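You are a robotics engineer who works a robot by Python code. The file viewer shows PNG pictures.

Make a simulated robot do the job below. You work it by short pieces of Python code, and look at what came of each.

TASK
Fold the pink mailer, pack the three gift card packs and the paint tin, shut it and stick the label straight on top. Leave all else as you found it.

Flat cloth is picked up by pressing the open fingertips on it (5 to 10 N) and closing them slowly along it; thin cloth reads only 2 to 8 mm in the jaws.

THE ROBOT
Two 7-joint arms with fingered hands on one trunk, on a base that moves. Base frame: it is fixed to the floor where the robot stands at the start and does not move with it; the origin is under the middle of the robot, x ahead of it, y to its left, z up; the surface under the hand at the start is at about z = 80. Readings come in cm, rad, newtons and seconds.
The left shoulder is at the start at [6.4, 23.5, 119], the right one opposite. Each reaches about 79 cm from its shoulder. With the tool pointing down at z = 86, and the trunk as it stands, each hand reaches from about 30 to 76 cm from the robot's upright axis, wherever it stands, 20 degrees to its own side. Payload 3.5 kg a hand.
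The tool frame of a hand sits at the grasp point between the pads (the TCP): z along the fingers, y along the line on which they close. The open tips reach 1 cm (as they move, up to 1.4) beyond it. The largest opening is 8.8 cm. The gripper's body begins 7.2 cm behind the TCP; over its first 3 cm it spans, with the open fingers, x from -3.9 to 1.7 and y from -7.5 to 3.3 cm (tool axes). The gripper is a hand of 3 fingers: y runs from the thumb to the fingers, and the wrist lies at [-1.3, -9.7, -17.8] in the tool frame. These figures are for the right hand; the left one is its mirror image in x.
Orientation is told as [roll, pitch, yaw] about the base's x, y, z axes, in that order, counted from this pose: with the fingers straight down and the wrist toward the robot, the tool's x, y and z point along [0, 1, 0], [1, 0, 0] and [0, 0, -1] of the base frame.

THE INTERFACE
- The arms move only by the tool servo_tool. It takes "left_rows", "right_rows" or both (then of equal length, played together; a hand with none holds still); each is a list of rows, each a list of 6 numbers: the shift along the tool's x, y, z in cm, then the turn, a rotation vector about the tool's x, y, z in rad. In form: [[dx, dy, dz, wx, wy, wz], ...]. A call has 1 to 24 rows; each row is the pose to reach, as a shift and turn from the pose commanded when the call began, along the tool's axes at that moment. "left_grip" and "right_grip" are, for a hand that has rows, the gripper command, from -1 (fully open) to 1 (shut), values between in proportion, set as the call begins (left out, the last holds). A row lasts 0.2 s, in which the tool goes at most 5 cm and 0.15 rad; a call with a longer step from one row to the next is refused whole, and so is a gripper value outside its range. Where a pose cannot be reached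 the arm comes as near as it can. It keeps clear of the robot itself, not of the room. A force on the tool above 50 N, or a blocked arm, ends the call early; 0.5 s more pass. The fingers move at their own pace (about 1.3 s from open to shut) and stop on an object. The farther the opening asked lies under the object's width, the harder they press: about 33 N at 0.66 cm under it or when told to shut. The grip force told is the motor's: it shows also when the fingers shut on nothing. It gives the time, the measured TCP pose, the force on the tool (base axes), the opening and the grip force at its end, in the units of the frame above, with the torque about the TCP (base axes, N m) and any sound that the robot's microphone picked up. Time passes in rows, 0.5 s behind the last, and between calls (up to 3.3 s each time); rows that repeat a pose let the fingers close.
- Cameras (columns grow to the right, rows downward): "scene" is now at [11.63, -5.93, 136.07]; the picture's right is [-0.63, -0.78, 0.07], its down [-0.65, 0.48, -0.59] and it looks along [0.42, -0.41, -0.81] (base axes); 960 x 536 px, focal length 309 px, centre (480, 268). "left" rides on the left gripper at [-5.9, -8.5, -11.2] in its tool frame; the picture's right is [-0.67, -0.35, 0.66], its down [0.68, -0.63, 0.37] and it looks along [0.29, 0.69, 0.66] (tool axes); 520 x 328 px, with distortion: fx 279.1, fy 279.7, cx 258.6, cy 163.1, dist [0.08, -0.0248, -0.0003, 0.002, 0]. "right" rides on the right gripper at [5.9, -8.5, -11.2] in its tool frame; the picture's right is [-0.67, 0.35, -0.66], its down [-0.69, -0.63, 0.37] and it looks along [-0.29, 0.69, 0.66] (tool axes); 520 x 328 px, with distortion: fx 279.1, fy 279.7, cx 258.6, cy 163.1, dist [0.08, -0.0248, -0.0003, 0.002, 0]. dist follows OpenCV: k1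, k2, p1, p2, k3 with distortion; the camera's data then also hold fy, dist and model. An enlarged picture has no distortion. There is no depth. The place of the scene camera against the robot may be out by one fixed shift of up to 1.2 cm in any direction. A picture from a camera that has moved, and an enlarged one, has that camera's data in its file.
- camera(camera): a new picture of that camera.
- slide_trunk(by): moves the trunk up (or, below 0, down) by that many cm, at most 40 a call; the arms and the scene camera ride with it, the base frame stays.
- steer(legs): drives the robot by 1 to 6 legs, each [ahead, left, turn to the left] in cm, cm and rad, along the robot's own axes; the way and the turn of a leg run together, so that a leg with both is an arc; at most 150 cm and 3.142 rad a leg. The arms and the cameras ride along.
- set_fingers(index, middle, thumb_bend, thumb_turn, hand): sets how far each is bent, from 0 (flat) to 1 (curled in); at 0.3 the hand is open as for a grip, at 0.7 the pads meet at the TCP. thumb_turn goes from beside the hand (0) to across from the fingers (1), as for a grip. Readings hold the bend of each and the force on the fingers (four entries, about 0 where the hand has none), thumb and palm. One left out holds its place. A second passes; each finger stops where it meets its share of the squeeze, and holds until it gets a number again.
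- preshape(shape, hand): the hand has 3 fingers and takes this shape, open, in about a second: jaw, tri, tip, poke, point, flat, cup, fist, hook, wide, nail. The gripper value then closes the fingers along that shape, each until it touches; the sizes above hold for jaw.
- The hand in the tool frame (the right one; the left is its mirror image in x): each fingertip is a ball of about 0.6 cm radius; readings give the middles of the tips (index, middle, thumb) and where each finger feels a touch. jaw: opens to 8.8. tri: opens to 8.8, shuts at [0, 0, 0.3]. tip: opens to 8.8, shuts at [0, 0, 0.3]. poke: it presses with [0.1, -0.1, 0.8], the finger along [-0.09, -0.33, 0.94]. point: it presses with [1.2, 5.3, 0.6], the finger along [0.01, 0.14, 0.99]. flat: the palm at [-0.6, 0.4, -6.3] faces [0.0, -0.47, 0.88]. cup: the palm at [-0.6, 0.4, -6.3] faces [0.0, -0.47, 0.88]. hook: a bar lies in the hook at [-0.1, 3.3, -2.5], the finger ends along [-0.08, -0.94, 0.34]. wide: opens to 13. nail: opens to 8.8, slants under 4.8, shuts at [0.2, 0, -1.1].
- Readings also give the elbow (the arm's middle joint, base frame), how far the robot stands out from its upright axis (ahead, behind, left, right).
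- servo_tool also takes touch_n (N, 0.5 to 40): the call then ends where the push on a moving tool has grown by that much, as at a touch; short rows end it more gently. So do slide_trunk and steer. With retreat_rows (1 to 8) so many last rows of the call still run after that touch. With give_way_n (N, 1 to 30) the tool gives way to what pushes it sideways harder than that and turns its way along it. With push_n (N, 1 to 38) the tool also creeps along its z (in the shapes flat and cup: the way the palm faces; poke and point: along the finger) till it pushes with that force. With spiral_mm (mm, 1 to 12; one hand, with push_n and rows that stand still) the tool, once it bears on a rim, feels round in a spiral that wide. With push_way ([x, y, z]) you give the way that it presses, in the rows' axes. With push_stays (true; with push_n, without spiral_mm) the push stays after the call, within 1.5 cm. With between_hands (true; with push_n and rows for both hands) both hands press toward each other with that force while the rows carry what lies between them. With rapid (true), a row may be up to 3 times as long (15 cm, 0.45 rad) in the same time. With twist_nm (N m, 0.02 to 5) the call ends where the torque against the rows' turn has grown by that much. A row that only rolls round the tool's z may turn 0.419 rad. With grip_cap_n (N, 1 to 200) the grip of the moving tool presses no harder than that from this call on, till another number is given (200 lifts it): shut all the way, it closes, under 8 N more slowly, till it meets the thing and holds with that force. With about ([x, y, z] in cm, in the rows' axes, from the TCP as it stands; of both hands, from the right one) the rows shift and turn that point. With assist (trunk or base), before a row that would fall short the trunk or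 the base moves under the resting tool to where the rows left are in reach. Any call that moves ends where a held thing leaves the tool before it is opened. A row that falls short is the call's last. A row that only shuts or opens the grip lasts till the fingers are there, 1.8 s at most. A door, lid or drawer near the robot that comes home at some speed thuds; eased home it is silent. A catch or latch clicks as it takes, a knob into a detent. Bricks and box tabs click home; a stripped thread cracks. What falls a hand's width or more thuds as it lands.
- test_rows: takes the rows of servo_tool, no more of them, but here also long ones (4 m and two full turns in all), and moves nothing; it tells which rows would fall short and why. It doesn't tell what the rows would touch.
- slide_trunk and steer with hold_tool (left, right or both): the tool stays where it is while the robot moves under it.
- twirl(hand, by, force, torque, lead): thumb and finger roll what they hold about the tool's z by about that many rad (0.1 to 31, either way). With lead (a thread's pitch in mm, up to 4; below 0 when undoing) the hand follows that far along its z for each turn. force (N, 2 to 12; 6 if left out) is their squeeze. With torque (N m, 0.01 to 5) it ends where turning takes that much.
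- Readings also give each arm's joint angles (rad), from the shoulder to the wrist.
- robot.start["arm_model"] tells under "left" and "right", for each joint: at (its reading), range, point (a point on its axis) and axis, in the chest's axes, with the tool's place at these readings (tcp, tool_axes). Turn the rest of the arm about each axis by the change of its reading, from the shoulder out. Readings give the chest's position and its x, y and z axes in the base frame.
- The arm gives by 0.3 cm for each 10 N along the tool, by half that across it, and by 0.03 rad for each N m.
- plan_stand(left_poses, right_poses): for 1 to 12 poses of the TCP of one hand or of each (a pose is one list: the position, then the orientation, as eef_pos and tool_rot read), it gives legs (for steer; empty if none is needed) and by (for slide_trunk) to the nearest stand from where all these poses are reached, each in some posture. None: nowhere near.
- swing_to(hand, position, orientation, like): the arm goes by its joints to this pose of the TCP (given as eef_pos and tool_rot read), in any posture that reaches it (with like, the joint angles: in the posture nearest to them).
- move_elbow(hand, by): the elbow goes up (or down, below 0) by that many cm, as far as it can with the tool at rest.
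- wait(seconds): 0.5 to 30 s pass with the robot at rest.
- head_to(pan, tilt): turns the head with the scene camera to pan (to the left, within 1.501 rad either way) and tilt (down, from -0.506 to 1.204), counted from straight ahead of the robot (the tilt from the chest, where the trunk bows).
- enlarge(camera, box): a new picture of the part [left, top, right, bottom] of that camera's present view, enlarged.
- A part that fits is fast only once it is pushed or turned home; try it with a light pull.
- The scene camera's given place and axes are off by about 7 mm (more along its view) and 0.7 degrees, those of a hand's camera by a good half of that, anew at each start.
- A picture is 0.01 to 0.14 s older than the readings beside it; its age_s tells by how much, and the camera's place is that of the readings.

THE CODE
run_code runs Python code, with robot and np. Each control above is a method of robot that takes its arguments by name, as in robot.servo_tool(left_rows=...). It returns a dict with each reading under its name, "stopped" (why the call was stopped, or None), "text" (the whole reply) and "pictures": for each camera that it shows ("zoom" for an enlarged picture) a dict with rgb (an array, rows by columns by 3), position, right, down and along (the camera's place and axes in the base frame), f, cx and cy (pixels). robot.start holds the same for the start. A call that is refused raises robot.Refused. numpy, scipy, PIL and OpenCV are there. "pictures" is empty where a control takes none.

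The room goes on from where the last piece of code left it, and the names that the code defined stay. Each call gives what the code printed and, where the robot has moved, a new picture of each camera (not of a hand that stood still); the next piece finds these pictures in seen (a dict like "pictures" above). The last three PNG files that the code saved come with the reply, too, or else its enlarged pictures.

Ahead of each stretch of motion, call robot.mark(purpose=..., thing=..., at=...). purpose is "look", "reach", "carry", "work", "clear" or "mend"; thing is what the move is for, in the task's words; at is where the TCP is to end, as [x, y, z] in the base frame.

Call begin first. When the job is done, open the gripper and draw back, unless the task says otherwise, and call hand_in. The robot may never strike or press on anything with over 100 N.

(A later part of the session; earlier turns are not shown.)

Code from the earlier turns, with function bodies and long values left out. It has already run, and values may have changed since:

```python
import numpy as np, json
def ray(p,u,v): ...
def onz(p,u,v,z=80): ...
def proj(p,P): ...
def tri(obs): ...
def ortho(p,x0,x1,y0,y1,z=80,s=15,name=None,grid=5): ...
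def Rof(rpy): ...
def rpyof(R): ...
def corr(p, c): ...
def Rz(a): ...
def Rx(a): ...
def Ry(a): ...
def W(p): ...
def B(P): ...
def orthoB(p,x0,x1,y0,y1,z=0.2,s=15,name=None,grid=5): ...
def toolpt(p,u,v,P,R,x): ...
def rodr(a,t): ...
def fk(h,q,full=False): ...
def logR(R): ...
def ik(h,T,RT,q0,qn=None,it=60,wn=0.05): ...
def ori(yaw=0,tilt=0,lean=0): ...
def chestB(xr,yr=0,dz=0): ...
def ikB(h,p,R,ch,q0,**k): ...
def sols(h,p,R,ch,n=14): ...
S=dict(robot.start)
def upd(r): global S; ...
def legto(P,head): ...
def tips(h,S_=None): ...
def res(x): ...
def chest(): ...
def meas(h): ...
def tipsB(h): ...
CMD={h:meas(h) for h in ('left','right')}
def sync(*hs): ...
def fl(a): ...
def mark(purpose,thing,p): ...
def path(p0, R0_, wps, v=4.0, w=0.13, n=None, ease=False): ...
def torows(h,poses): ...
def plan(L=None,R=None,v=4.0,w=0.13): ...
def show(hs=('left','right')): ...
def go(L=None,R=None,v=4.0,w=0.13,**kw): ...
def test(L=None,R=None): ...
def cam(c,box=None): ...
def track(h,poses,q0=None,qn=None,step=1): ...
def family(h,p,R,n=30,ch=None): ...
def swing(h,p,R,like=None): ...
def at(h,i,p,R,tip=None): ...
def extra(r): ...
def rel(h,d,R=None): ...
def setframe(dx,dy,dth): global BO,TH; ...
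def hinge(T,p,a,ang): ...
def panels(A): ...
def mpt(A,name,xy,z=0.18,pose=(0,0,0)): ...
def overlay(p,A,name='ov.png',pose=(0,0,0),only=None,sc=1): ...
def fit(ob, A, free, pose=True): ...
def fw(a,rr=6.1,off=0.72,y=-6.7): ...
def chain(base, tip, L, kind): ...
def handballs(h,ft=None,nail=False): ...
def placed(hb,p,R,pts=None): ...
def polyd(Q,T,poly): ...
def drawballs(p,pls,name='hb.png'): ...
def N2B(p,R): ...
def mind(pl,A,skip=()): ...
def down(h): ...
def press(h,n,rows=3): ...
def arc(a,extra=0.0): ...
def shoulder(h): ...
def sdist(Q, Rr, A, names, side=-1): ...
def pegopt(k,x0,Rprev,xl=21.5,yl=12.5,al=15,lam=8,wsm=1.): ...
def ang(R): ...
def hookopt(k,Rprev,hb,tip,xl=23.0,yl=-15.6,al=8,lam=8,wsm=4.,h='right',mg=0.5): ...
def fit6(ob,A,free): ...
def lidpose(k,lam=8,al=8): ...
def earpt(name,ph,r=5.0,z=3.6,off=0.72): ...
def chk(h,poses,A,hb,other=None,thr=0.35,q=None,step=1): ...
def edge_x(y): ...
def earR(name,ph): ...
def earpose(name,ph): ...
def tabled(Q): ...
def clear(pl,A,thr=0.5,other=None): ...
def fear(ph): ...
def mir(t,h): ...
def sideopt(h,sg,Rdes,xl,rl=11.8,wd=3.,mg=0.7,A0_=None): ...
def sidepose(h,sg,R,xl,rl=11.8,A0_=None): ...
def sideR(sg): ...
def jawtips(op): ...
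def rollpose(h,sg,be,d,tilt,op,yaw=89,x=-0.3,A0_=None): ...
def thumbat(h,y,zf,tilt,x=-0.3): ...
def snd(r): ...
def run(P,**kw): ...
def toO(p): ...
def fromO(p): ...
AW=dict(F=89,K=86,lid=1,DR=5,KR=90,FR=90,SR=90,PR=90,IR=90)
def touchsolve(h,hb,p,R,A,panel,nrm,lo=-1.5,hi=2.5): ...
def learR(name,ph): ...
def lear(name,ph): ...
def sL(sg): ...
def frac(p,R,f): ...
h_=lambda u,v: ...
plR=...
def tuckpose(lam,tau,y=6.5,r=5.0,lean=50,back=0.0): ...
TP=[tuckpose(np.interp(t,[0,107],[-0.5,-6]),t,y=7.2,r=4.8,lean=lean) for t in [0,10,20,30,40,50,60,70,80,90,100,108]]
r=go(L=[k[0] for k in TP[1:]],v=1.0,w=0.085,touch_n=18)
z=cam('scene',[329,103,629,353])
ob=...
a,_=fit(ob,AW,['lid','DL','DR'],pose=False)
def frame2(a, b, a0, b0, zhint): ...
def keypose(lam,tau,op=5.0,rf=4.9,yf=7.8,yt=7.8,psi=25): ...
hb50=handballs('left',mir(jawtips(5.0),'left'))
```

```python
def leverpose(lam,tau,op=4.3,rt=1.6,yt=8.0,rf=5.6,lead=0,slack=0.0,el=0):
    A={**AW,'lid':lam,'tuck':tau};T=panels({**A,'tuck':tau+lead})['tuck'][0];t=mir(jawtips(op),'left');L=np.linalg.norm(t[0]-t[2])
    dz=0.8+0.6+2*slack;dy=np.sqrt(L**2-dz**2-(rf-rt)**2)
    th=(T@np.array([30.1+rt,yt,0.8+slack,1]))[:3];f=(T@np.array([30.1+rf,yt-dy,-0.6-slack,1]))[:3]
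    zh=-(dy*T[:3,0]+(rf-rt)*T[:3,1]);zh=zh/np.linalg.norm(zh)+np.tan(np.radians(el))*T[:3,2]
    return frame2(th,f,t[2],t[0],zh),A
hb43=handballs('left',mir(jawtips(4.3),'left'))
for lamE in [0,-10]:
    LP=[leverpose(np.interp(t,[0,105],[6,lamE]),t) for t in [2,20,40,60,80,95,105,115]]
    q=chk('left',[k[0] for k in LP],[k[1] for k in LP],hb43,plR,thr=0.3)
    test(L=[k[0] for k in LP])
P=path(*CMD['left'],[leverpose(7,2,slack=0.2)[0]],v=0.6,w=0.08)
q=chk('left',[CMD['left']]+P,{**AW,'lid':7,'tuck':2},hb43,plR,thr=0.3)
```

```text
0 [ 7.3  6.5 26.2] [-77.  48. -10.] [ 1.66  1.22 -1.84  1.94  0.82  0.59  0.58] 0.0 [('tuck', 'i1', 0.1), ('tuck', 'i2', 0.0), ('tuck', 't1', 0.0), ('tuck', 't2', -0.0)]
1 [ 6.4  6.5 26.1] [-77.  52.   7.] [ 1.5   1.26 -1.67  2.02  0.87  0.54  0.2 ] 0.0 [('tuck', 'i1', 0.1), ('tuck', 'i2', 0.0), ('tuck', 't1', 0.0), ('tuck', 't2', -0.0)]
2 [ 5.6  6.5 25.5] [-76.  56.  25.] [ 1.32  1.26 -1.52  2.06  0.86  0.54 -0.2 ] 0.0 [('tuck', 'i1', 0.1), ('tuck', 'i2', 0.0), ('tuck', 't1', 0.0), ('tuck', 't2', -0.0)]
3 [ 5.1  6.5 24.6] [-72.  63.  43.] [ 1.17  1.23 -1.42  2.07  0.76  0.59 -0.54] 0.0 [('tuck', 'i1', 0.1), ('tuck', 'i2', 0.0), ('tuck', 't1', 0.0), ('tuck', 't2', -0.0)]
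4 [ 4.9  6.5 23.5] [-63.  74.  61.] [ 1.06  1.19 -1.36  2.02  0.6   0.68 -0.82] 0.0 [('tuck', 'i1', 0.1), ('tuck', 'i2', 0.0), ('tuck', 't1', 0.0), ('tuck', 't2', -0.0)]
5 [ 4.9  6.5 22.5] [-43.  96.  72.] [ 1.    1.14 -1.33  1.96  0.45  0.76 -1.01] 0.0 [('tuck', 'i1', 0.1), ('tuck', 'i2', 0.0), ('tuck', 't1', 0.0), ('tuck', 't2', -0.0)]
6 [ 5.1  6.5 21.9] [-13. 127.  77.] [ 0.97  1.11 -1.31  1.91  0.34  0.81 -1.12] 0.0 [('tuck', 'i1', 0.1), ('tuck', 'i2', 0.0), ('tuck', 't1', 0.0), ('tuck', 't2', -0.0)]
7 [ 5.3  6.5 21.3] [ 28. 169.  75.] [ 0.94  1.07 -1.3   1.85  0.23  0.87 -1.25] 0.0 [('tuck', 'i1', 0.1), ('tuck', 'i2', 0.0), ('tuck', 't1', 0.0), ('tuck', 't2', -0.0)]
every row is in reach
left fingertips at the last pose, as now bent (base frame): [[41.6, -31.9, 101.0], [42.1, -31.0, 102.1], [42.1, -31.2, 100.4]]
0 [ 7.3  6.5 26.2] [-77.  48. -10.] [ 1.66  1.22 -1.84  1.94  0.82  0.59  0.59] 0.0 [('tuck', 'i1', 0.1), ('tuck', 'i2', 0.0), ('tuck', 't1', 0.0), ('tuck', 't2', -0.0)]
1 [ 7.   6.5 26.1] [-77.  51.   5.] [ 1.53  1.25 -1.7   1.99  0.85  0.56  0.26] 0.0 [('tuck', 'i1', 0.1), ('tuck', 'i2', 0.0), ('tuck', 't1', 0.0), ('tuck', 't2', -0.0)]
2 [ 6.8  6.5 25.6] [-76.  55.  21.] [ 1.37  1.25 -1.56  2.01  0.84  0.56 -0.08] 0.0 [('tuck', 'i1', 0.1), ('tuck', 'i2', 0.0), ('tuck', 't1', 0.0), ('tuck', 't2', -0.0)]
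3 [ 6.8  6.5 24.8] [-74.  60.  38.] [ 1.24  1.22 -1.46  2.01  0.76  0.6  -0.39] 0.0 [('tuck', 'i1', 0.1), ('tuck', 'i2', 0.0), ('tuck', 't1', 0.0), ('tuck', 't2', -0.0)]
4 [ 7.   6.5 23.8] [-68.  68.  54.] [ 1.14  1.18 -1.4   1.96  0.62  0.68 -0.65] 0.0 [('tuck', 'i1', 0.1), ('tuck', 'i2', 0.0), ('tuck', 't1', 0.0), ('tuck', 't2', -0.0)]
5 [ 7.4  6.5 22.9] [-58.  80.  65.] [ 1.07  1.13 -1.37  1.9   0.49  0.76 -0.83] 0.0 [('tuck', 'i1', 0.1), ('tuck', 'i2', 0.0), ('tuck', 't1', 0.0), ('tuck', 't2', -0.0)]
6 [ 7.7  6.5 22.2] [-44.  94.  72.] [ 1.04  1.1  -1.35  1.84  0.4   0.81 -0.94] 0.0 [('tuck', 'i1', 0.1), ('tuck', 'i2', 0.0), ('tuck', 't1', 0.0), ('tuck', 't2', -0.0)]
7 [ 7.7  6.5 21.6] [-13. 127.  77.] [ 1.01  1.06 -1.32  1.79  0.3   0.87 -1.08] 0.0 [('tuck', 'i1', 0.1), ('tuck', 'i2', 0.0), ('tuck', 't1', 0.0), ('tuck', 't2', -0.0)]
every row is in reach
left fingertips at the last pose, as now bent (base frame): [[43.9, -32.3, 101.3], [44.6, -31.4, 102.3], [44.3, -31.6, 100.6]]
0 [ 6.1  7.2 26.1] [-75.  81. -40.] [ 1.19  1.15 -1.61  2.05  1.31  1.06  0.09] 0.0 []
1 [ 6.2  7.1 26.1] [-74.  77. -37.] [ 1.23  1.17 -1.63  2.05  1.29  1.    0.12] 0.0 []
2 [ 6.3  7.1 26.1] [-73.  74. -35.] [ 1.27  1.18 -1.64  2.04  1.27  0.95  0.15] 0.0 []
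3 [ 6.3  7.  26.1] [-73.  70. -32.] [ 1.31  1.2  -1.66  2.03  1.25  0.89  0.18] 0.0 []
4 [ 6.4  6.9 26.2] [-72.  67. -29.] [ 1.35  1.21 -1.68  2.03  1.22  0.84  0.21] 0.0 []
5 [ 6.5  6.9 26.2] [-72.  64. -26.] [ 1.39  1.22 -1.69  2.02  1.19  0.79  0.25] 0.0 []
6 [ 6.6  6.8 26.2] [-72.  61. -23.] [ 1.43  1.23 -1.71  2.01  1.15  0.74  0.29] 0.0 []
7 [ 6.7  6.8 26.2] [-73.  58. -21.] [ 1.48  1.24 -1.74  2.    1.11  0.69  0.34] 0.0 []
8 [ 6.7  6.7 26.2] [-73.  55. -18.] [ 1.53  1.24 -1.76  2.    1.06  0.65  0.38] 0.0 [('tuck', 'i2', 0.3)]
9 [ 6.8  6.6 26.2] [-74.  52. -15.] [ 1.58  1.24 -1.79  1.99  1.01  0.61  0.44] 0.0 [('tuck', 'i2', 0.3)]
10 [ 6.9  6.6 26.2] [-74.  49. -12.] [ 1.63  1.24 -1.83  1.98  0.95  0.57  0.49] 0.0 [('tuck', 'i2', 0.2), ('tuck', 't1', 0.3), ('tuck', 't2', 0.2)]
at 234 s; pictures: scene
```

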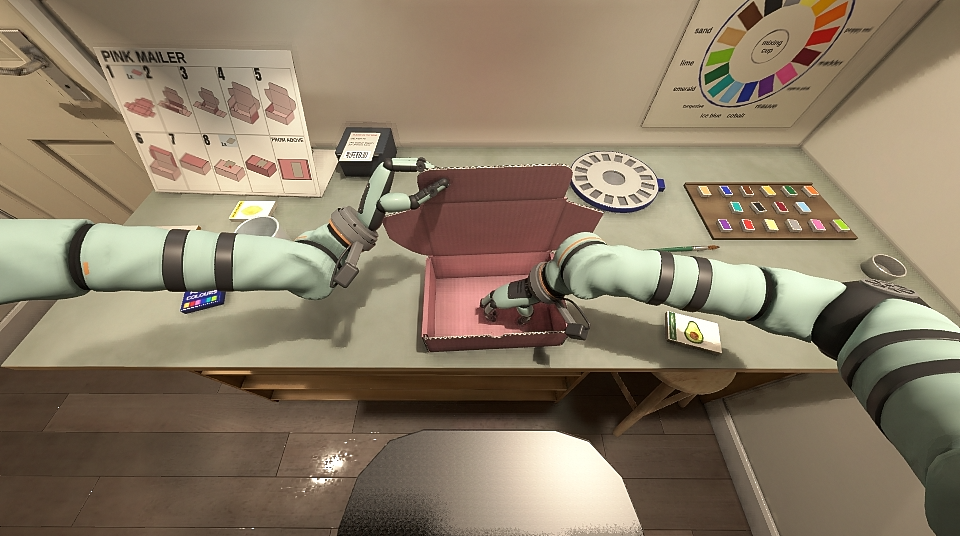

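```python
lamf=lambda t:np.interp(t,[0,105],[6,-3])
LP=[leverpose(lamf(t),t,lead=np.interp(t,[0,20],[0,8])) for t in [2,10,20,30,40,50,60]]
mark('mend','pink mailer tuck flap',LP[0][0][0])
r=go(L=[rel('left',[0,0,0.02])+(0.01,),leverpose(7,2,slack=0.2)[0]],v=0.6,w=0.11,left_grip=0.02,quiet=True)
mark('work','pink mailer tuck flap',LP[-1][0][0])
r=go(L=[k[0] for k in LP],v=1.0,w=0.085,touch_n=15);print(snd(r),S['left_fingertips'])
z=cam('scene',[329,103,629,353]);overlay(z,LP[-1][1],'b.png',only=['base','F','K','lid','tuck','DL','DR','SL','SR'],sc=2)
```

```text
stopped: None {'left_touch': [[-0.93, 2.72, 0.29], None, None], 'right_still pressing with': 22, 'right_touch': [[0.77, 2.79, 1.05], [-0.78, 2.5, 1.01], [0.31, -2.9, 1.04]]}
stopped: None {'left_touch': [[-0.81, 3.03, -0.12], None, [0.26, -2.02, 0.19]], 'right_still pressing with': 22, 'right_touch': [[0.89, 2.66, 1.02], [-0.74, 2.53, 1.0], [0.32, -2.99, 0.97]]}
t 240.7
left p [ 5.18  6.5  24.27] yaw,tilt,lean [-70.1  65.7  49.1] F [-2.2  0.4  4. ] open 3.76 grip 1.5 ff [5.2, 0.1, 0.0, 0.0, 2.1, 0.1] 
    tips [[3.57, 4.4, 25.64], [4.73, 5.1, 26.32], [6.17, 7.57, 22.7]] q [ 1.17  1.23 -1.44  2.05  0.74  0.65 -0.67] elbow [-13.  49.  36.]
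[] [[-0.42, 2.94, 0.24], [0.96, 2.33, 0.23], [-0.34, -2.1, 0.22]]
at 241 s; pictures: scene, left, b.png
```

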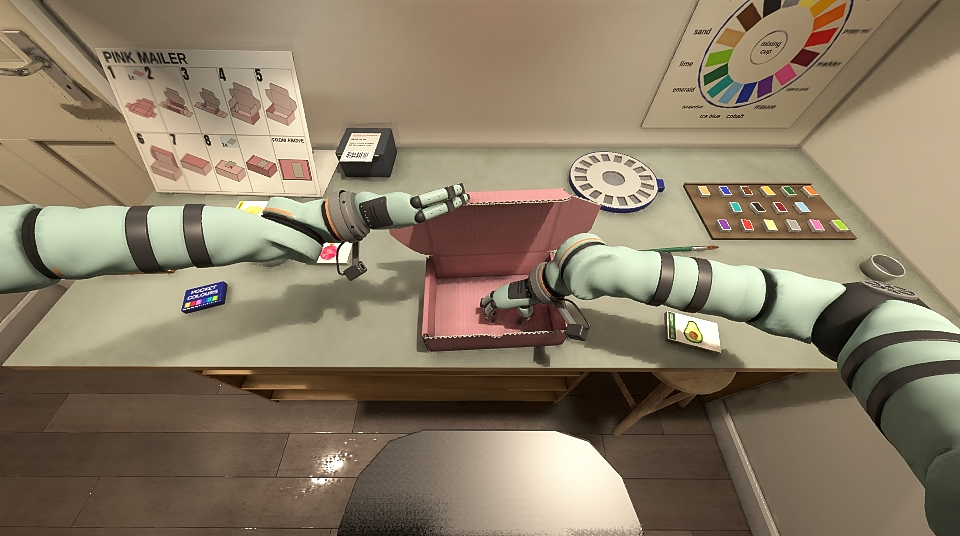

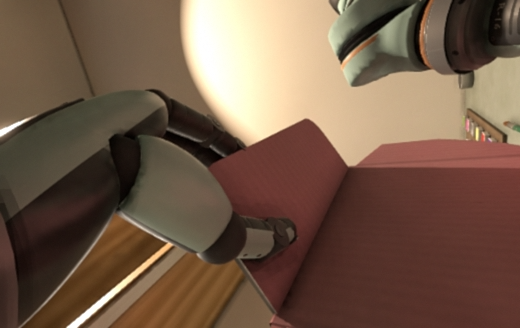

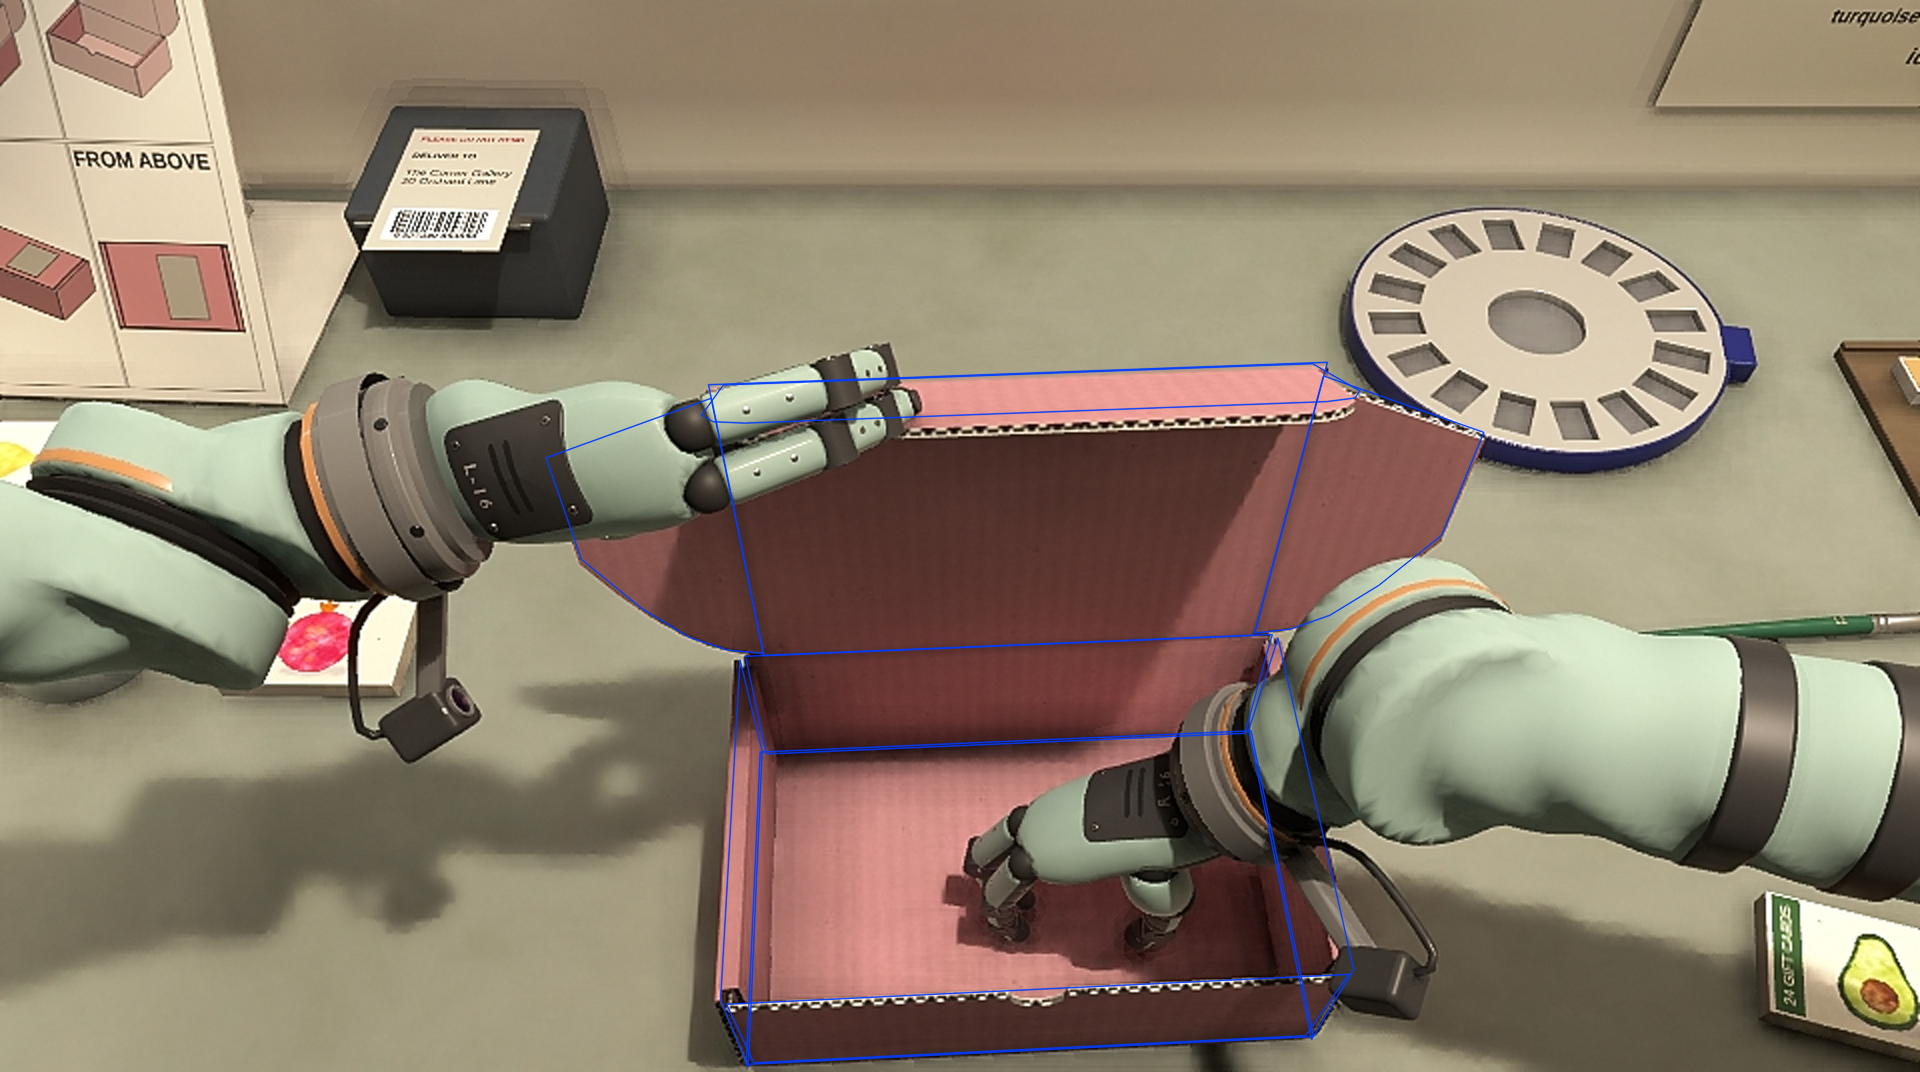

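```python
LP=[leverpose(lamf(t),t,lead=np.interp(t,[60,108],[8,5])) for t in [70,80,90,100,108]]
mark('work','pink mailer tuck flap',LP[-1][0][0])
r=go(L=[k[0] for k in LP],v=1.0,w=0.085,touch_n=15);print(snd(r),S['left_fingertips'])
z=cam('scene',[329,103,629,353]);overlay(z,LP[-1][1],'b.png',only=['base','F','K','lid','tuck','DL','DR','SL','SR'],sc=2)
```

```text
stopped: None {'left_touch': [[-0.89, 2.87, -0.05], None, [0.37, -2.24, 0.35]], 'right_still pressing with': 22, 'right_touch': [[0.79, 2.69, 0.98], [-0.65, 2.48, 1.03], [0.29, -2.98, 1.02]]}
t 242.9
left p [ 5.79  6.53 21.62] yaw,tilt,lean [  7.5 148.   76.7] F [-1.2 -0.6  1.7] open 3.79 grip 0.9 ff [3.7, 0.0, 0.0, 0.0, 1.1, 0.0] 
    tips [[3.69, 4.42, 21.62], [4.07, 5.0, 22.82], [7.8, 7.71, 21.17]] q [ 0.99  1.09 -1.35  1.85  0.31  0.88 -1.22] elbow [-12.  48.  30.]
[] [[-0.42, 2.94, 0.24], [0.87, 2.43, 0.28], [-0.23, -2.34, 0.3]]
at 243 s; pictures: scene, left, b.png
```

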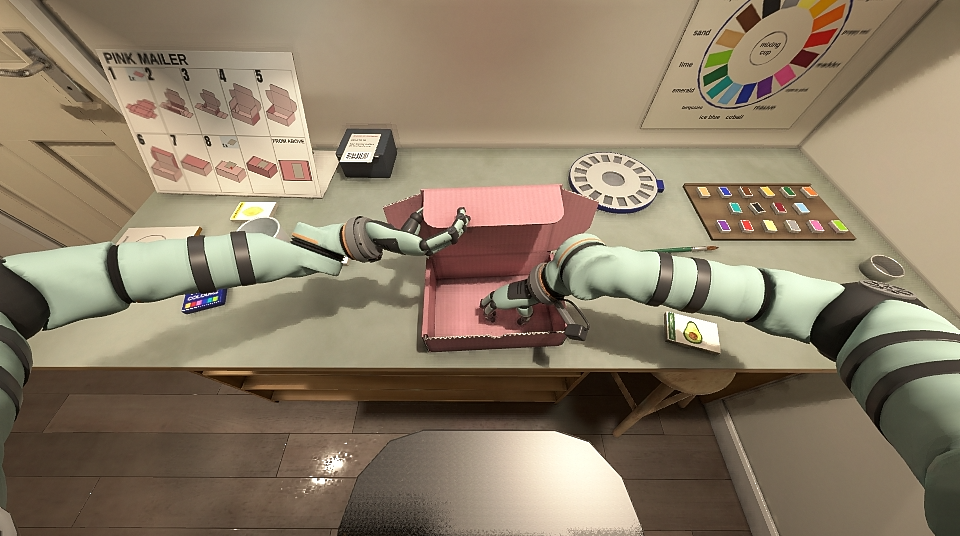

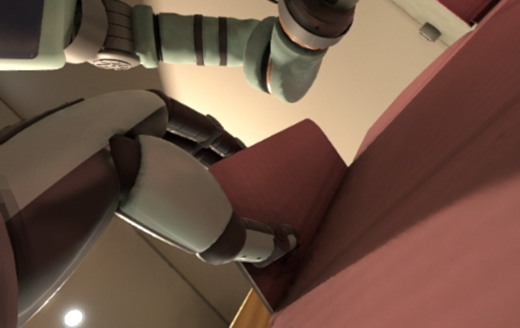

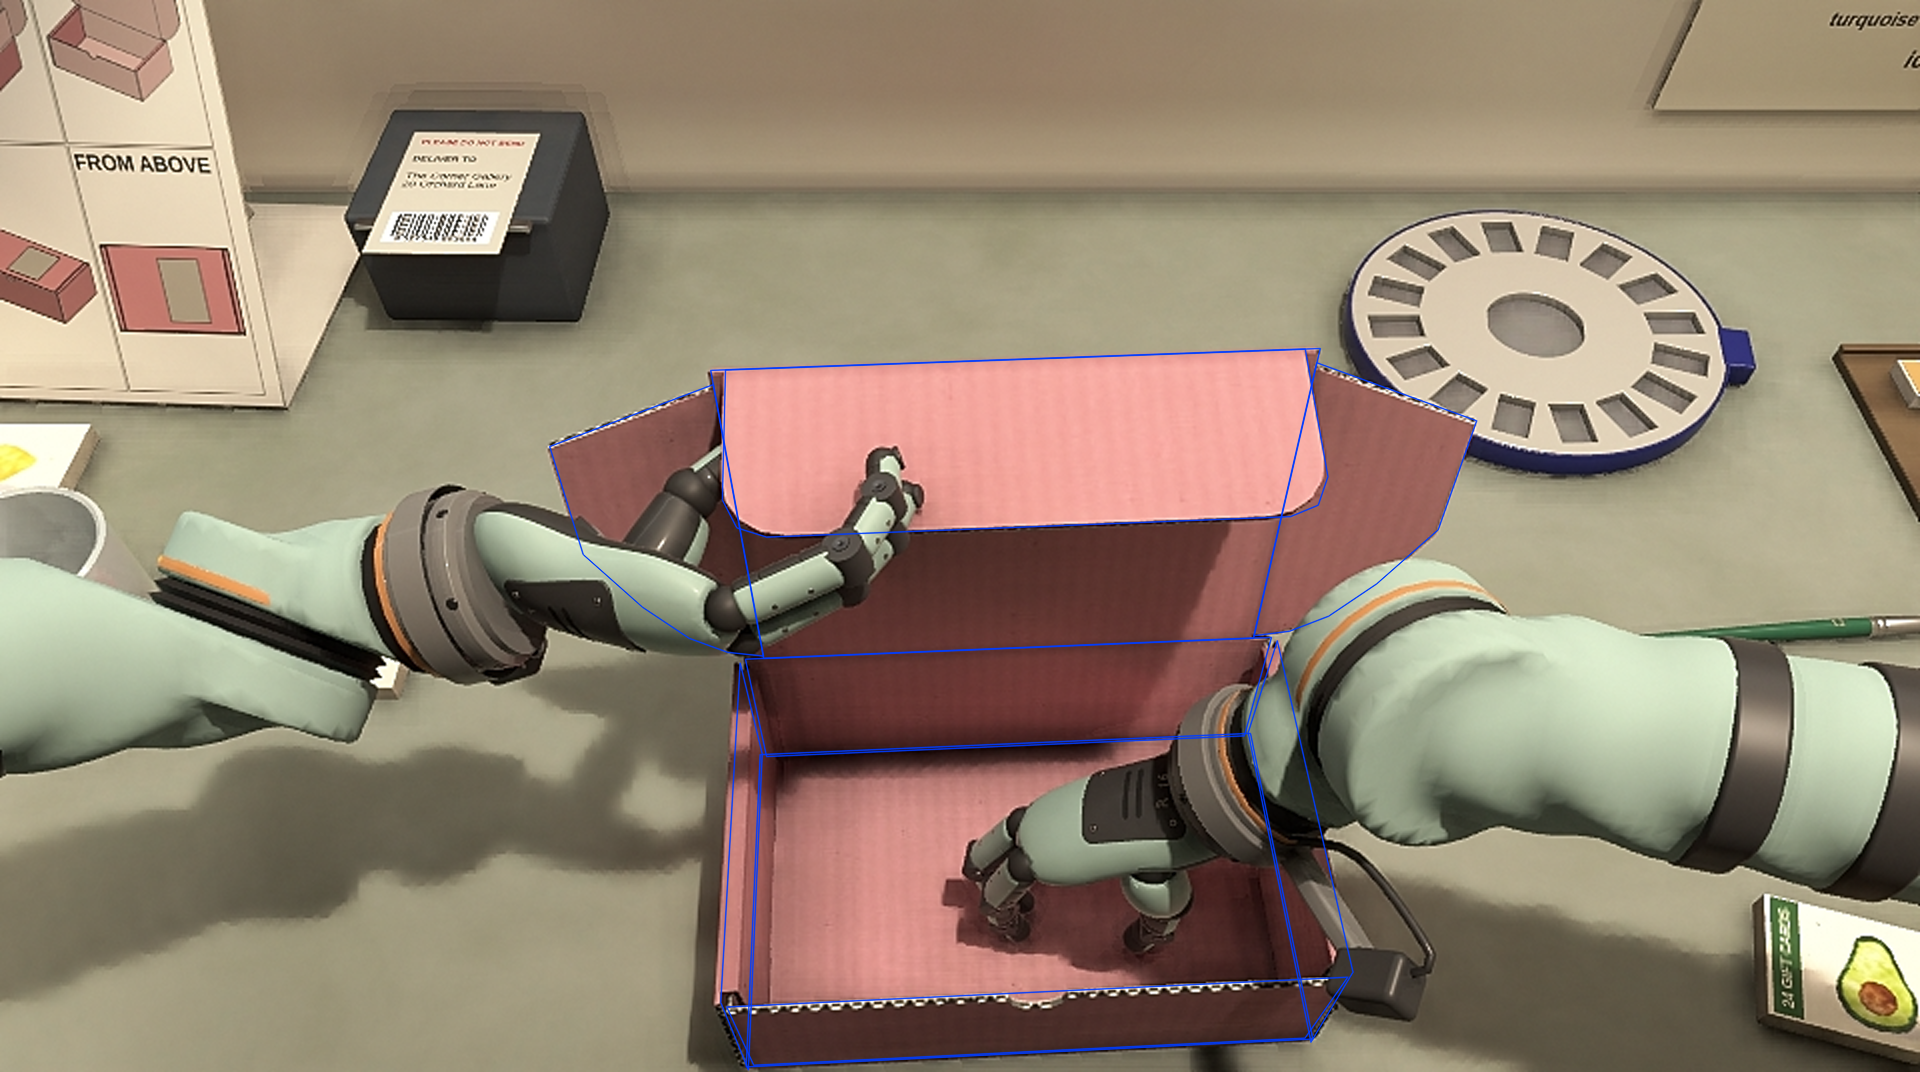

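```python
from scipy.optimize import brentq,minimize_scalar
AW.update({'lid':-3,'tuck':64})
for lam in [-3,5,10,15,20,25]:
    print(lam,mind(plR,{**AW,'lid':lam},skip=('base','SR','IR','FR','KR','F','K')))
def flapstate(h,c,lam0=-3,kl=0.0038,kf=0.0025,lmin=-40,A_=None):
    n='DL' if h=='left' else 'DR';s=1 if h=='left' else -1;A_=A_ or AW
    def phi(lam):
        TL=panels({**A_,'lid':lam})['lid'][0];l=np.linalg.inv(TL)@np.r_[c,1];u,w=s*l[1]-10.8,l[2]-0.09
        rr=np.hypot(u,w);return np.degrees(np.arctan2(w,u)+np.arcsin(min(1,0.7/rr))),np.sqrt(max(0,rr*rr-.49)),l[0]-15.1
    def E(lam):
        f=max(0,phi(lam)[0]);d=abs(lam-lam0)
        Ef=kf*(8*f+f*f/2) if f<31 else kf*(8*31+31*31/2+32*(f-31)+0.12*(f*f-31*31))
        return Ef+kl*(8*d+d*d/2)
    ls=np.arange(lmin,40,0.5);lam=ls[np.argmin([E(l) for l in ls])]
    return (lam,)+phi(lam)
def thumbpt(h,d,y,hh=5.2,A_=None):
    s=1 if h=='left' else -1
    return (panels(A_ or AW)['lid'][0]@np.array([15.1+hh,s*y,0.09+d,1]))[:3]
sweep=[(-0.9,15.0),(0.5,15.0),(2,14.8),(3.3,14.3),(4.2,13.4),(4.4,12.2),(4.1,10.8),(3.8,9.6),(3.7,8.5)]
R_=ori(0,0,-72);op=3.3;tL=mir(jawtips(op),'left');hb33=handballs('left',tL)
q=np.array([0.9,1.0,-1.2,2.0,1.2,0.3,1.0])
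for d,y in sweep:
    c=thumbpt('left',d,y);st=flapstate('left',c,lmin=-4);p=c-R_@tL[2]
    A={**AW,'lid':st[0],'DL':max(0,st[1])}
    q,e,pts=ikB('left',p,R_,chest(),q,it=20)
    print((d,y),np.round(st,1),p.round(1),q.round(2),clear(placed(hb33,p,R_,pts),A,0.25,plR))
```

```text
-3 (6.18, 'tuck', 'wrist')
5 (3.97, 'tuck', 'wrist')
10 (2.62, 'tuck', 'wrist')
15 (1.33, 'tuck', 'wrist')
20 (0.12, 'tuck', 'wrist')
25 (-1.01, 'tuck', 'wrist')
(-0.9, 15.0) [-3.  -2.7  4.2  5.2] [11.8 15.3 12.7] [ 0.91  1.19 -1.32  1.79  1.23  0.26  1.25] [('DL', 't1', -0.7), ('DL', 't2', -0.7)]
(0.5, 15.0) [3.  9.  4.1 5.2] [10.4 15.3 12.8] [ 0.84  1.21 -1.25  1.84  1.31  0.23  1.15] [('DL', 't1', -0.7), ('DL', 't2', -0.7)]
(2, 14.8) [12.  18.3  4.   5.5] [ 9.  15.1 13. ] [ 0.75  1.21 -1.15  1.9   1.45  0.18  1.  ] [('DL', 't1', -0.5), ('DL', 't2', -0.5)]
(3.3, 14.3) [22.  24.   3.5  6.1] [ 7.7 14.6 13.1] [ 0.69  1.21 -1.1   1.96  1.7   0.15  0.73] [('DL', 't1', -0.1), ('DL', 't2', -0.1)]
(4.2, 13.4) [34.5 19.3  2.5  6.7] [ 6.8 13.7 13.2] [ 0.75  1.22 -1.19  2.    1.86  0.23  0.54] [('DL', 't1', -0.1), ('DL', 't2', -0.1)]
(4.4, 12.2) [39.5 18.6  1.2  6.8] [ 6.6 12.5 13.2] [ 0.81  1.21 -1.27  2.01  1.96  0.29  0.44] [('DL', 't1', -0.0), ('DL', 't2', -0.0)]
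(4.1, 10.8) [35.5  0.   0.   6.6] [ 6.9 11.1 13.2] [ 0.88  1.18 -1.33  2.    2.03  0.33  0.36] [('lid', 't2', -0.7), ('DL', 't0', -1.2), ('DL', 't1', -1.0), ('DL', 't2', -0.7)]
(3.8, 9.6) [  33.5 -142.6    1.     6.4] [ 7.2  9.9 13.1] [ 0.92  1.15 -1.37  1.99  2.08  0.36  0.3 ] [('lid', 't1', -0.1), ('lid', 't2', -0.7), ('DL', 't0', -1.2), ('DL', 't1', -1.0), ('DL', 't2', -0.5)]
(3.7, 8.5) [  32.5 -162.1    2.2    6.4] [ 7.3  8.8 13.1] [ 0.96  1.12 -1.41  1.99  2.13  0.4   0.26] [('lid', 't1', -0.4), ('lid', 't2', -0.7), ('DL', 'flange', 0.2), ('DL', 'palm', -0.4), ('DL', 't0', -1.3), ('DL', 't1', -0.9), ('DL', 't2', -0.3)]
at 243 s; pictures: none, as the robot has not moved
```

```python
def smax(hh): return np.interp(hh,[0.15,0.5,1.5,3.5,6.6,12,14.4],[0,1.5,3.0,4.6,6.35,6.35,0],left=0,right=0)
def simflap(h,poses,hb,lam0=-3,kl=0.0038,kf=0.0025,verbose=True,other=None,q=None,A_=None):
    s=1 if h=='left' else -1;n='DL' if h=='left' else 'DR';A_=A_ or AW
    N,Pn,Rr=hb;th=np.array([x[0]=='t' for x in N]);fi=np.array([x[0] in 'im' for x in N])
    ls=np.arange(-35,40,0.5);TI=[np.linalg.inv(panels({**A_,'lid':l})['lid'][0]) for l in ls];lp=lam0;out=[]
    for p,R in poses:
        Q=np.c_[p+Pn@R.T,np.ones(len(Pn))];best=(9e9,)
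        for lam,T in zip(ls,TI):
            L=Q@T.T;u=s*L[:,1]-10.8;w=L[:,2]-0.09;hh=L[:,0]-15.1;rad=Rr+0.09
            pen=np.maximum(0,w+rad)[fi&(u<0)&(hh<15)].max(initial=0)
            rho=np.hypot(u,w);al=np.arctan2(w,u);Sx=np.maximum(smax(hh),1e-3)
            face=np.sqrt(np.maximum(0,rho**2-rad**2))<=Sx
            ph=np.where(face,al+np.arcsin(np.minimum(1,rad/rho)),np.where(rho<Sx+rad,al+np.arccos(np.clip((rho**2+Sx**2-rad**2)/(2*rho*Sx),-1,1)),-9))
            i=np.where(th,ph,-9).argmax();f=max(0,np.degrees(ph[i]))
            Ef=kf*(8*f+f*f/2) if f<31 else kf*(8*31+31*31/2+32*(f-31)+0.12*(f*f-31*31))
            E=Ef+kl*((lam-lam0)**2/2+8*abs(lam-lp))+50*pen**2
            if abs(lam-lp)<8 and E<best[0]: best=(E,lam,f,N[i],bool(face[i]),rho[i],hh[i])
        lp=best[1];A={**A_,'lid':lp,n:best[2]};out.append(A)
        if verbose:
            pts=None
            if q is not None: q,e,pts=ikB(h,p,R,chest(),q,it=12)
            print(p.round(1),'lam %.0f phi %.0f'%best[1:3],best[3:5],np.round(best[5:],1),'' if q is None else (q.round(2),round(e,1)),[c for c in clear(placed(hb,p,R,pts),A,0.2,other) if not(c[0]==n and c[1][0]=='t')])
    return out
def ploughpose(h,d,y,yaw,hh=7.0,op=4.0,lean=78,A_=None):
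    s=1 if h=='left' else -1;R=Rz(np.radians(s*yaw))@ori(0,0,-s*lean)
    return thumbpt(h,d,y,hh,A_)-R@mir(jawtips(op),h)[2],R
SW=[(-2.4,16.4,25),(-0.8,15.8,25),(1.0,15.4,25),(2.8,15.0,25),(4.3,14.5,23),(5.4,13.7,20),(5.9,12.5,15),(5.7,11.2,10),(5.0,9.9,5),(4.5,8.8,2),(4.4,7.7,0)]
hb40=handballs('left',mir(jawtips(4.0),'left'))
PP_=[ploughpose('left',*w) for w in SW]
P=path(*PP_[0],PP_[1:],v=0.9)
_=simflap('left',[PP_[0]]+P,hb40,other=plR,q=np.array([0.9,1.0,-1.2,2.0,1.2,0.3,1.0]))
print('stiff flap / soft lid');_=simflap('left',[PP_[0]]+P,hb40,kf=0.0032,other=plR)
```

```text
[13.5 17.8 14.3] lam -3 phi 0 (np.str_('t1'), False) [7.1 7.3] (array([ 0.72,  1.17, -1.15,  1.98,  2.23,  0.68,  0.08]), np.float64(0.0)) []
[12.7 17.5 14.3] lam -1 phi 6 (np.str_('t1'), False) [6.8 7.3] (array([ 0.71,  1.17, -1.15,  2.01,  2.23,  0.71,  0.05]), np.float64(0.0)) []
[11.9 17.2 14.4] lam 2 phi 10 (np.str_('t1'), False) [6.5 7.3] (array([ 0.7 ,  1.18, -1.16,  2.04,  2.23,  0.74,  0.03]), np.float64(0.0)) []
[11.  17.  14.5] lam 6 phi 14 (np.str_('t1'), True) [6.3 7.4] (array([ 0.69,  1.18, -1.16,  2.07,  2.22,  0.77,  0.01]), np.float64(0.0)) []
[10.2 16.8 14.6] lam 8 phi 19 (np.str_('t1'), True) [6.2 7.6] (array([ 0.68,  1.19, -1.17,  2.1 ,  2.22,  0.79, -0.01]), np.float64(0.0)) []
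[ 9.4 16.6 14.7] lam 12 phi 23 (np.str_('t1'), True) [6.1 7.9] (array([ 0.67,  1.2 , -1.17,  2.13,  2.21,  0.82, -0.03]), np.float64(0.0)) []
[ 8.5 16.4 14.8] lam 16 phi 26 (np.str_('t1'), True) [6.  8.3] (array([ 0.66,  1.2 , -1.17,  2.16,  2.2 ,  0.84, -0.05]), np.float64(0.0)) []
[ 7.7 16.1 14.9] lam 20 phi 28 (np.str_('t1'), True) [5.8 8.7] (array([ 0.65,  1.21, -1.17,  2.18,  2.19,  0.84, -0.05]), np.float64(0.0)) []
[ 6.9 15.8 15. ] lam 25 phi 29 (np.str_('t1'), True) [5.5 9.2] (array([ 0.64,  1.22, -1.18,  2.2 ,  2.18,  0.84, -0.05]), np.float64(0.0)) []
[ 6.3 15.2 15. ] lam 30 phi 29 (np.str_('t1'), True) [5.  9.7] (array([ 0.64,  1.22, -1.18,  2.21,  2.18,  0.81, -0.04]), np.float64(0.0)) []
[ 5.8 14.6 15.1] lam 36 phi 25 (np.str_('t1'), True) [ 4.4 10.1] (array([ 0.65,  1.22, -1.18,  2.21,  2.17,  0.77, -0.03]), np.float64(0.0)) []
[ 5.5 13.7 15.1] lam 40 phi 21 (np.str_('t1'), True) [ 3.7 10.3] (array([ 0.66,  1.21, -1.19,  2.2 ,  2.17,  0.7 ,  0.01]), np.float64(0.0)) []
[ 5.6 12.9 15.1] lam 40 phi 25 (np.str_('t1'), True) [ 3.  10.2] (array([ 0.68,  1.2 , -1.19,  2.17,  2.17,  0.64,  0.04]), np.float64(0.0)) []
[ 5.7 12.  15.1] lam 40 phi 43 (np.str_('t2'), True) [0.7 9. ] (array([ 0.69,  1.18, -1.19,  2.14,  2.17,  0.57,  0.08]), np.float64(0.0)) [('lid', 't2', -0.0)]
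[ 6.1 11.2 15.1] lam 40 phi 39 (np.str_('t2'), True) [0.7 9.1] (array([ 0.71,  1.16, -1.18,  2.11,  2.17,  0.49,  0.12]), np.float64(0.0)) [('lid', 't2', -0.1)]
[ 6.4 10.5 15. ] lam 40 phi 35 (np.str_('t2'), True) [0.8 9.2] (array([ 0.73,  1.14, -1.17,  2.07,  2.16,  0.42,  0.17]), np.float64(0.0)) [('lid', 't2', -0.1)]
[ 6.8  9.7 15. ] lam 40 phi 30 (np.str_('t1'), True) [0.8 9.3] (array([ 0.74,  1.12, -1.16,  2.04,  2.15,  0.36,  0.2 ]), np.float64(0.0)) [('lid', 't1', -0.1), ('lid', 't2', -0.1)]
[ 7.   8.8 15. ] lam 40 phi 2 (np.str_('t1'), True) [1.2 9.2] (array([ 0.75,  1.09, -1.16,  2.01,  2.15,  0.32,  0.22]), np.float64(0.0)) [('lid', 't1', 0.0), ('lid', 't2', 0.0), ('DL', 'flange', 0.1)]
[ 7.1  8.  15. ] lam 39 phi 0 (np.str_('t0'), True) [1.9 9.5] (array([ 0.77,  1.07, -1.16,  1.99,  2.15,  0.29,  0.23]), np.float64(0.0)) [('lid', 't1', 0.0), ('lid', 't2', 0.0), ('DL', 'flange', -0.5), ('DL', 'palm', -0.3), ('DL', 'wrist', -0.0)]
stiff flap / soft lid
[13.5 17.8 14.3] lam -3 phi 0 (np.str_('t1'), False) [7.1 7.3]  []
[12.7 17.5 14.3] lam 0 phi 4 (np.str_('t1'), False) [6.8 7.2]  []
[11.9 17.2 14.4] lam 4 phi 8 (np.str_('t1'), False) [6.5 7.3]  []
[11.  17.  14.5] lam 6 phi 13 (np.str_('t1'), False) [7.1 7.6]  []
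[10.2 16.8 14.6] lam 10 phi 18 (np.str_('t1'), False) [7.  7.9]  []
[ 9.4 16.6 14.7] lam 14 phi 21 (np.str_('t1'), False) [6.8 8.2]  []
[ 8.5 16.4 14.8] lam 18 phi 24 (np.str_('t1'), False) [6.7 8.6]  []
[ 7.7 16.1 14.9] lam 24 phi 24 (np.str_('t1'), False) [6.4 9.1]  []
[ 6.9 15.8 15. ] lam 28 phi 24 (np.str_('t1'), True) [6.2 9.6]  []
[ 6.3 15.2 15. ] lam 34 phi 20 (np.str_('t1'), True) [4.8 9.7]  []
[ 5.8 14.6 15.1] lam 39 phi 18 (np.str_('t1'), True) [ 4.3 10.1]  []
[ 5.5 13.7 15.1] lam 40 phi 21 (np.str_('t1'), True) [ 3.7 10.3]  []
[ 5.6 12.9 15.1] lam 40 phi 25 (np.str_('t1'), True) [ 3.  10.2]  []
[ 5.7 12.  15.1] lam 40 phi 43 (np.str_('t2'), True) [0.7 9. ]  [('lid', 't2', -0.0)]
[ 6.1 11.2 15.1] lam 40 phi 39 (np.str_('t2'), True) [0.7 9.1]  [('lid', 't2', -0.1)]
[ 6.4 10.5 15. ] lam 40 phi 35 (np.str_('t2'), True) [0.8 9.2]  [('lid', 't2', -0.1)]
[ 6.8  9.7 15. ] lam 40 phi 30 (np.str_('t1'), True) [0.8 9.3]  [('lid', 't1', -0.1), ('lid', 't2', -0.1)]
[ 7.   8.8 15. ] lam 40 phi 2 (np.str_('t1'), True) [1.2 9.2]  [('lid', 't1', 0.0), ('lid', 't2', 0.0), ('DL', 'flange', 0.1)]
[ 7.1  8.  15. ] lam 39 phi 0 (np.str_('t0'), True) [1.9 9.5]  [('lid', 't1', 0.0), ('lid', 't2', 0.0), ('DL', 'flange', -0.5), ('DL', 'palm', -0.3), ('DL', 'wrist', -0.0)]
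at 243 s; pictures: none, as the robot has not moved
```

```python
MM=np.diag([1.,-1,1]);MX=np.diag([-1.,1,1])
def mpose(P,h): return P if h=='left' else (MM@P[0],MM@P[1]@MX)+tuple(P[2:])
OPA=4.6
def flaplever(h,phi,lead=0,slack=0.0,back=0.0,so=5.3,ho=6.9,si=1.5,op=OPA,lam=None):
    n='DL' if h=='left' else 'DR';A={**AW,n:phi}
    if lam is not None: A['lid']=lam
    T=panels({**A,'DL':phi+lead})['DL'][0];t=mir(jawtips(op),'left');L=np.linalg.norm(t[1]-t[2])
    dz=1.42+2*slack;dh=np.sqrt(L**2-dz**2-(so-si)**2)
    th=(T@np.array([15.1+ho,10.8+so,-0.63-slack,1]))[:3];f=(T@np.array([15.1+ho+dh,10.8+si,0.79+slack,1]))[:3]
    zh=-(dh*T[:3,1]+(so-si)*T[:3,0])
    p,R=frame2(th,f,t[2],t[1],zh)
    return mpose((p-back*R[:,2],R),h),A
def plough(h,phi,r=5.2,ho=6.9,gap=0.0,op=None,yawx=0,off=0.0,df=None):
    # thumb on the flap's outside, middle/index behind the lid
    n='DL' if h=='left' else 'DR';A={**AW,n:phi};PP=panels({**A,'DL':phi});T=PP['DL'][0];TL=PP['lid'][0]
    t=mir(jawtips(op or OPP),'left');L=np.linalg.norm(t[0]-t[2])
    th=(T@np.array([15.1+ho,10.8+r,-0.63-off,1]))[:3];l=np.linalg.inv(TL)@np.r_[th,1]
    dd=l[2]+0.62+gap;dy=-0.4;dh=np.sqrt(max(0.1,L**2-dd**2-dy**2))
    f=(TL@np.array([l[0]+dh,l[1]+dy,l[2]-dd,1]))[:3]
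    return mpose(frame2(th,f,t[2],t[0],-TL[:3,1]+yawx*TL[:3,2]),h),A
OPP=5.8
hbA=handballs('left',mir(jawtips(OPA),'left'));hbP=handballs('left',mir(jawtips(OPP),'left'))
rel_=[leverpose(-3,t,lead=l,slack=s)[0] for t,l,s in [(90,3,0),(75,0,0),(62,0,0.15)]]
pr,Rr0=rel_[-1];a0=flaplever('left',0,slack=0.45,back=4.5)[0];a1=flaplever('left',0,slack=0.35)[0]
tr=[(pr+[-0.6,4.2,0.2],Rr0),(pr+[-0.3,8.0,-1.0],Rr0),(a0[0]+[-0.8,1.2,0.6],a0[1]),a0,a1]
P=path(*rel_[-1],tr,v=1.5,w=0.1)
q=chk('left',P,AW,hbA,plR,thr=0.3)
AP=[flaplever('left',f,lead=np.interp(f,[0,20],[0,7])) for f in [0,15,30,45,60,72,85,95]]
q=chk('left',[k[0] for k in AP],[{**k[1],'DL':k[1]['DL']+np.interp(k[1]['DL'],[0,20],[0,7])} for k in AP],hbA,plR,thr=0.3,q=q)
PL=[plough('left',f,r=r_,gap=g) for f,r_,g in [(52,5.0,1.5),(70,4.9,0.7),(90,4.7,0.3),(110,4.9,0.05),(122,5.1,0),(131,5.3,0)]]
q=chk('left',[k[0] for k in PL],[k[1] for k in PL],hbP,plR,thr=0.3,q=q)
```

```text
0 [ 6.5  8.  24.8] [-72.  63.  37.] [ 1.24  1.24 -1.51  2.    0.76  0.7  -0.44] 0.0 [('tuck', 't2', 0.2)]
1 [ 6.3  9.5 24.8] [-72.  63.  37.] [ 1.24  1.29 -1.53  2.01  0.72  0.74 -0.42] 0.0 []
2 [ 6.1 10.9 24.9] [-72.  63.  37.] [ 1.24  1.33 -1.54  2.01  0.67  0.78 -0.4 ] 0.0 [('tuck', 'i2', 0.2)]
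3 [ 6.2 12.3 24.4] [-72.  63.  37.] [ 1.23  1.35 -1.56  1.99  0.63  0.83 -0.39] 0.0 [('tuck', 'i2', -0.0)]
4 [ 6.3 13.7 24. ] [-72.  63.  37.] [ 1.22  1.37 -1.57  1.97  0.58  0.88 -0.37] 0.0 []
5 [ 6.5 14.8 23.5] [-74.  62.  36.] [ 1.25  1.38 -1.61  1.93  0.5   0.94 -0.3 ] 0.0 []
6 [ 6.7 15.4 23. ] [-81.  58.  34.] [ 1.32  1.37 -1.67  1.86  0.36  1.01 -0.15] 0.0 []
7 [ 7.  16.  22.5] [-87.  55.  31.] [ 1.38  1.34 -1.72  1.78  0.24  1.09 -0.03] 0.0 []
8 [ 7.2 16.6 22. ] [-92.  52.  29.] [ 1.42  1.31 -1.76  1.69  0.12  1.19  0.06] 0.0 []
9 [ 7.5 17.2 21.5] [-98.  49.  26.] [ 1.46  1.27 -1.8   1.6   0.02  1.3   0.13] 0.0 []
10 [ 7.7 17.8 21. ] [-103.   47.   23.] [ 1.49  1.22 -1.83  1.5  -0.08  1.42  0.18] 0.0 []
11 [ 8.  18.5 20.5] [-108.   45.   20.] [ 1.51  1.16 -1.86  1.4  -0.18  1.55  0.21] 0.0 []
12 [ 8.3 18.9 20. ] [-112.   44.   16.] [ 1.52  1.1  -1.87  1.3  -0.27  1.68  0.22] 0.0 []
13 [ 9.  17.8 19.5] [-112.   44.   16.] [ 1.51  1.06 -1.87  1.26 -0.26  1.68  0.23] 0.0 []
14 [ 8.9 16.7 18.5] [-112.   45.   16.] [ 1.5   1.03 -1.87  1.26 -0.23  1.64  0.23] 0.0 []
15 [ 8.8 15.6 17.5] [-111.   45.   16.] [ 1.48  1.01 -1.86  1.26 -0.21  1.6   0.24] 0.0 []
16 [ 8.7 14.6 16.5] [-110.   45.   15.] [ 1.46  0.98 -1.86  1.26 -0.18  1.56  0.24] 0.0 []
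0 [ 8.7 14.5 16.6] [-105.   48.   11.] [ 1.44  1.01 -1.86  1.31 -0.08  1.5   0.31] 0.0 [('DL', 'm1', 0.3), ('DL', 'm2', -0.0), ('DL', 't2', 0.0)]
1 [ 7.4 14.2 16.8] [-85.  46.  11.] [ 1.39  1.24 -1.8   1.73  0.33  0.9   0.31] 0.0 [('DL', 'm1', 0.3), ('DL', 'm2', -0.0), ('DL', 't2', 0.0)]
2 [ 6.5 13.5 16.9] [-69.  45.  11.] [ 1.14  1.34 -1.51  2.02  0.87  0.42 -0.  ] 0.0 [('DL', 'm1', 0.3), ('DL', 'm2', -0.0), ('DL', 't2', 0.0)]
3 [ 5.9 12.8 16.9] [-54.  43.  12.] [ 0.99  1.32 -1.37  2.23  2.14  0.45 -1.31] 0.0 [('DL', 'm1', 0.3), ('DL', 'm2', -0.0), ('DL', 't2', 0.0)]
4 [ 5.5 11.9 17. ] [-39.  42.  13.] [ 1.12  1.22 -1.53  2.36  2.34  1.   -1.78] 0.0 [('DL', 'm1', 0.3), ('DL', 'm2', 0.0), ('DL', 't2', 0.0)]
5 [ 5.3 11.1 17. ] [-28.  41.  14.] [ 1.12  1.07 -1.52  2.41  2.32  1.46 -2.06] 0.0 [('DL', 'm1', 0.3), ('DL', 'm2', -0.0), ('DL', 't2', 0.0)]
6 [ 5.4 10.3 17. ] [-15.  41.  15.] [ 1.13  0.87 -1.5   2.38  2.17  1.96 -2.35] 0.0 [('DL', 'm1', 0.3), ('DL', 'm2', 0.0), ('DL', 't2', 0.0)]
7 [ 5.5  9.6 17. ] [-5. 41. 16.] [ 1.16  0.71 -1.49  2.3   1.98  2.36 -2.6 ] 0.0 [('DL', 'm1', 0.3), ('DL', 'm2', -0.0), ('DL', 't2', 0.0)]
0 [ 8.5 14.5 16.3] [-90.  87. -64.] [ 0.25  0.56 -0.26  1.64  2.67 -0.76 -0.41] 0.0 [('DL', 't2', 0.0)]
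1 [ 7.7 13.2 16.3] [-90.  87. -65.] [ 0.22  0.52 -0.25  1.69  2.57 -0.73 -0.35] 0.0 [('DL', 't2', 0.0)]
2 [ 7.3 11.6 16.4] [-90.  87. -65.] [ 0.23  0.49 -0.26  1.71  2.52 -0.71 -0.36] 0.0 [('DL', 't2', 0.0)]
3 [ 7.2  9.9 16.5] [-90.  87. -63.] [ 0.23  0.45 -0.28  1.71  2.49 -0.69 -0.38] 0.0 [('lid', 'i2', 0.1), ('DL', 't2', 0.0)]
4 [ 7.2  8.8 16.6] [-90.  87. -61.] [ 0.25  0.41 -0.28  1.7   2.48 -0.71 -0.43] 0.0 [('lid', 'i2', 0.0), ('DL', 't2', 0.0)]
5 [ 7.4  7.9 16.7] [-90.  87. -58.] [ 0.26  0.37 -0.27  1.67  2.49 -0.74 -0.48] 0.0 [('lid', 'i2', 0.0), ('DL', 't2', 0.0)]
at 243 s; pictures: none, as the robot has not moved
```

```python
test(L=rel_+tr+[k[0] for k in AP[:-1]])
rel_=[leverpose(-3,t,lead=l,slack=s)[0] for t,l,s in [(90,3,0),(75,0,0),(60,0,0.15)]]
pr,Rr0=rel_[-1]
tr=[(pr+[-0.6,4.2,0.35],Rr0),(pr+[-0.4,8.2,-0.4],Rr0),(a0[0]+[-0.8,1.2,0.6],a0[1]),a0]
mark('reach','pink mailer lid left side flap',a0[0])
r=go(L=rel_+[(a[0],a[1],2.2) for a in tr],v=1.2,w=0.11,left_grip=round(1-OPA/4.4,3));print(snd(r))
z=cam('scene',[329,103,629,353]);overlay(z,AW,'b.png',only=['base','F','K','lid','tuck','DL','DR','SL','SR'],sc=2)
```

```text
every row is in reach
left fingertips at the last pose, as now bent (base frame): [[44.6, -29.0, 98.5], [44.8, -27.7, 98.5], [41.4, -26.4, 95.2]]
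stopped: None {'right_still pressing with': 22, 'right_touch': [[0.91, 2.76, 0.9], [-0.88, 2.6, 1.02], [0.46, -2.97, 1.02]]}
t 247.3
left p [ 9.02 17.77 19.36] yaw,tilt,lean [-112.3   44.    16.6] F [-0.3  0.1  0.6] open 4.54 grip 0.1 ff [0.0, 0.0, 0.0, 0.0, 0.1, 0.0] 
    tips [[7.26, 16.04, 20.9], [8.54, 15.5, 21.29], [10.33, 19.43, 17.19]] q [ 1.53  1.09 -1.87  1.3  -0.26  1.66  0.23] elbow [-8. 44. 40.]
[]
at 247 s; pictures: scene, left, b.png
```

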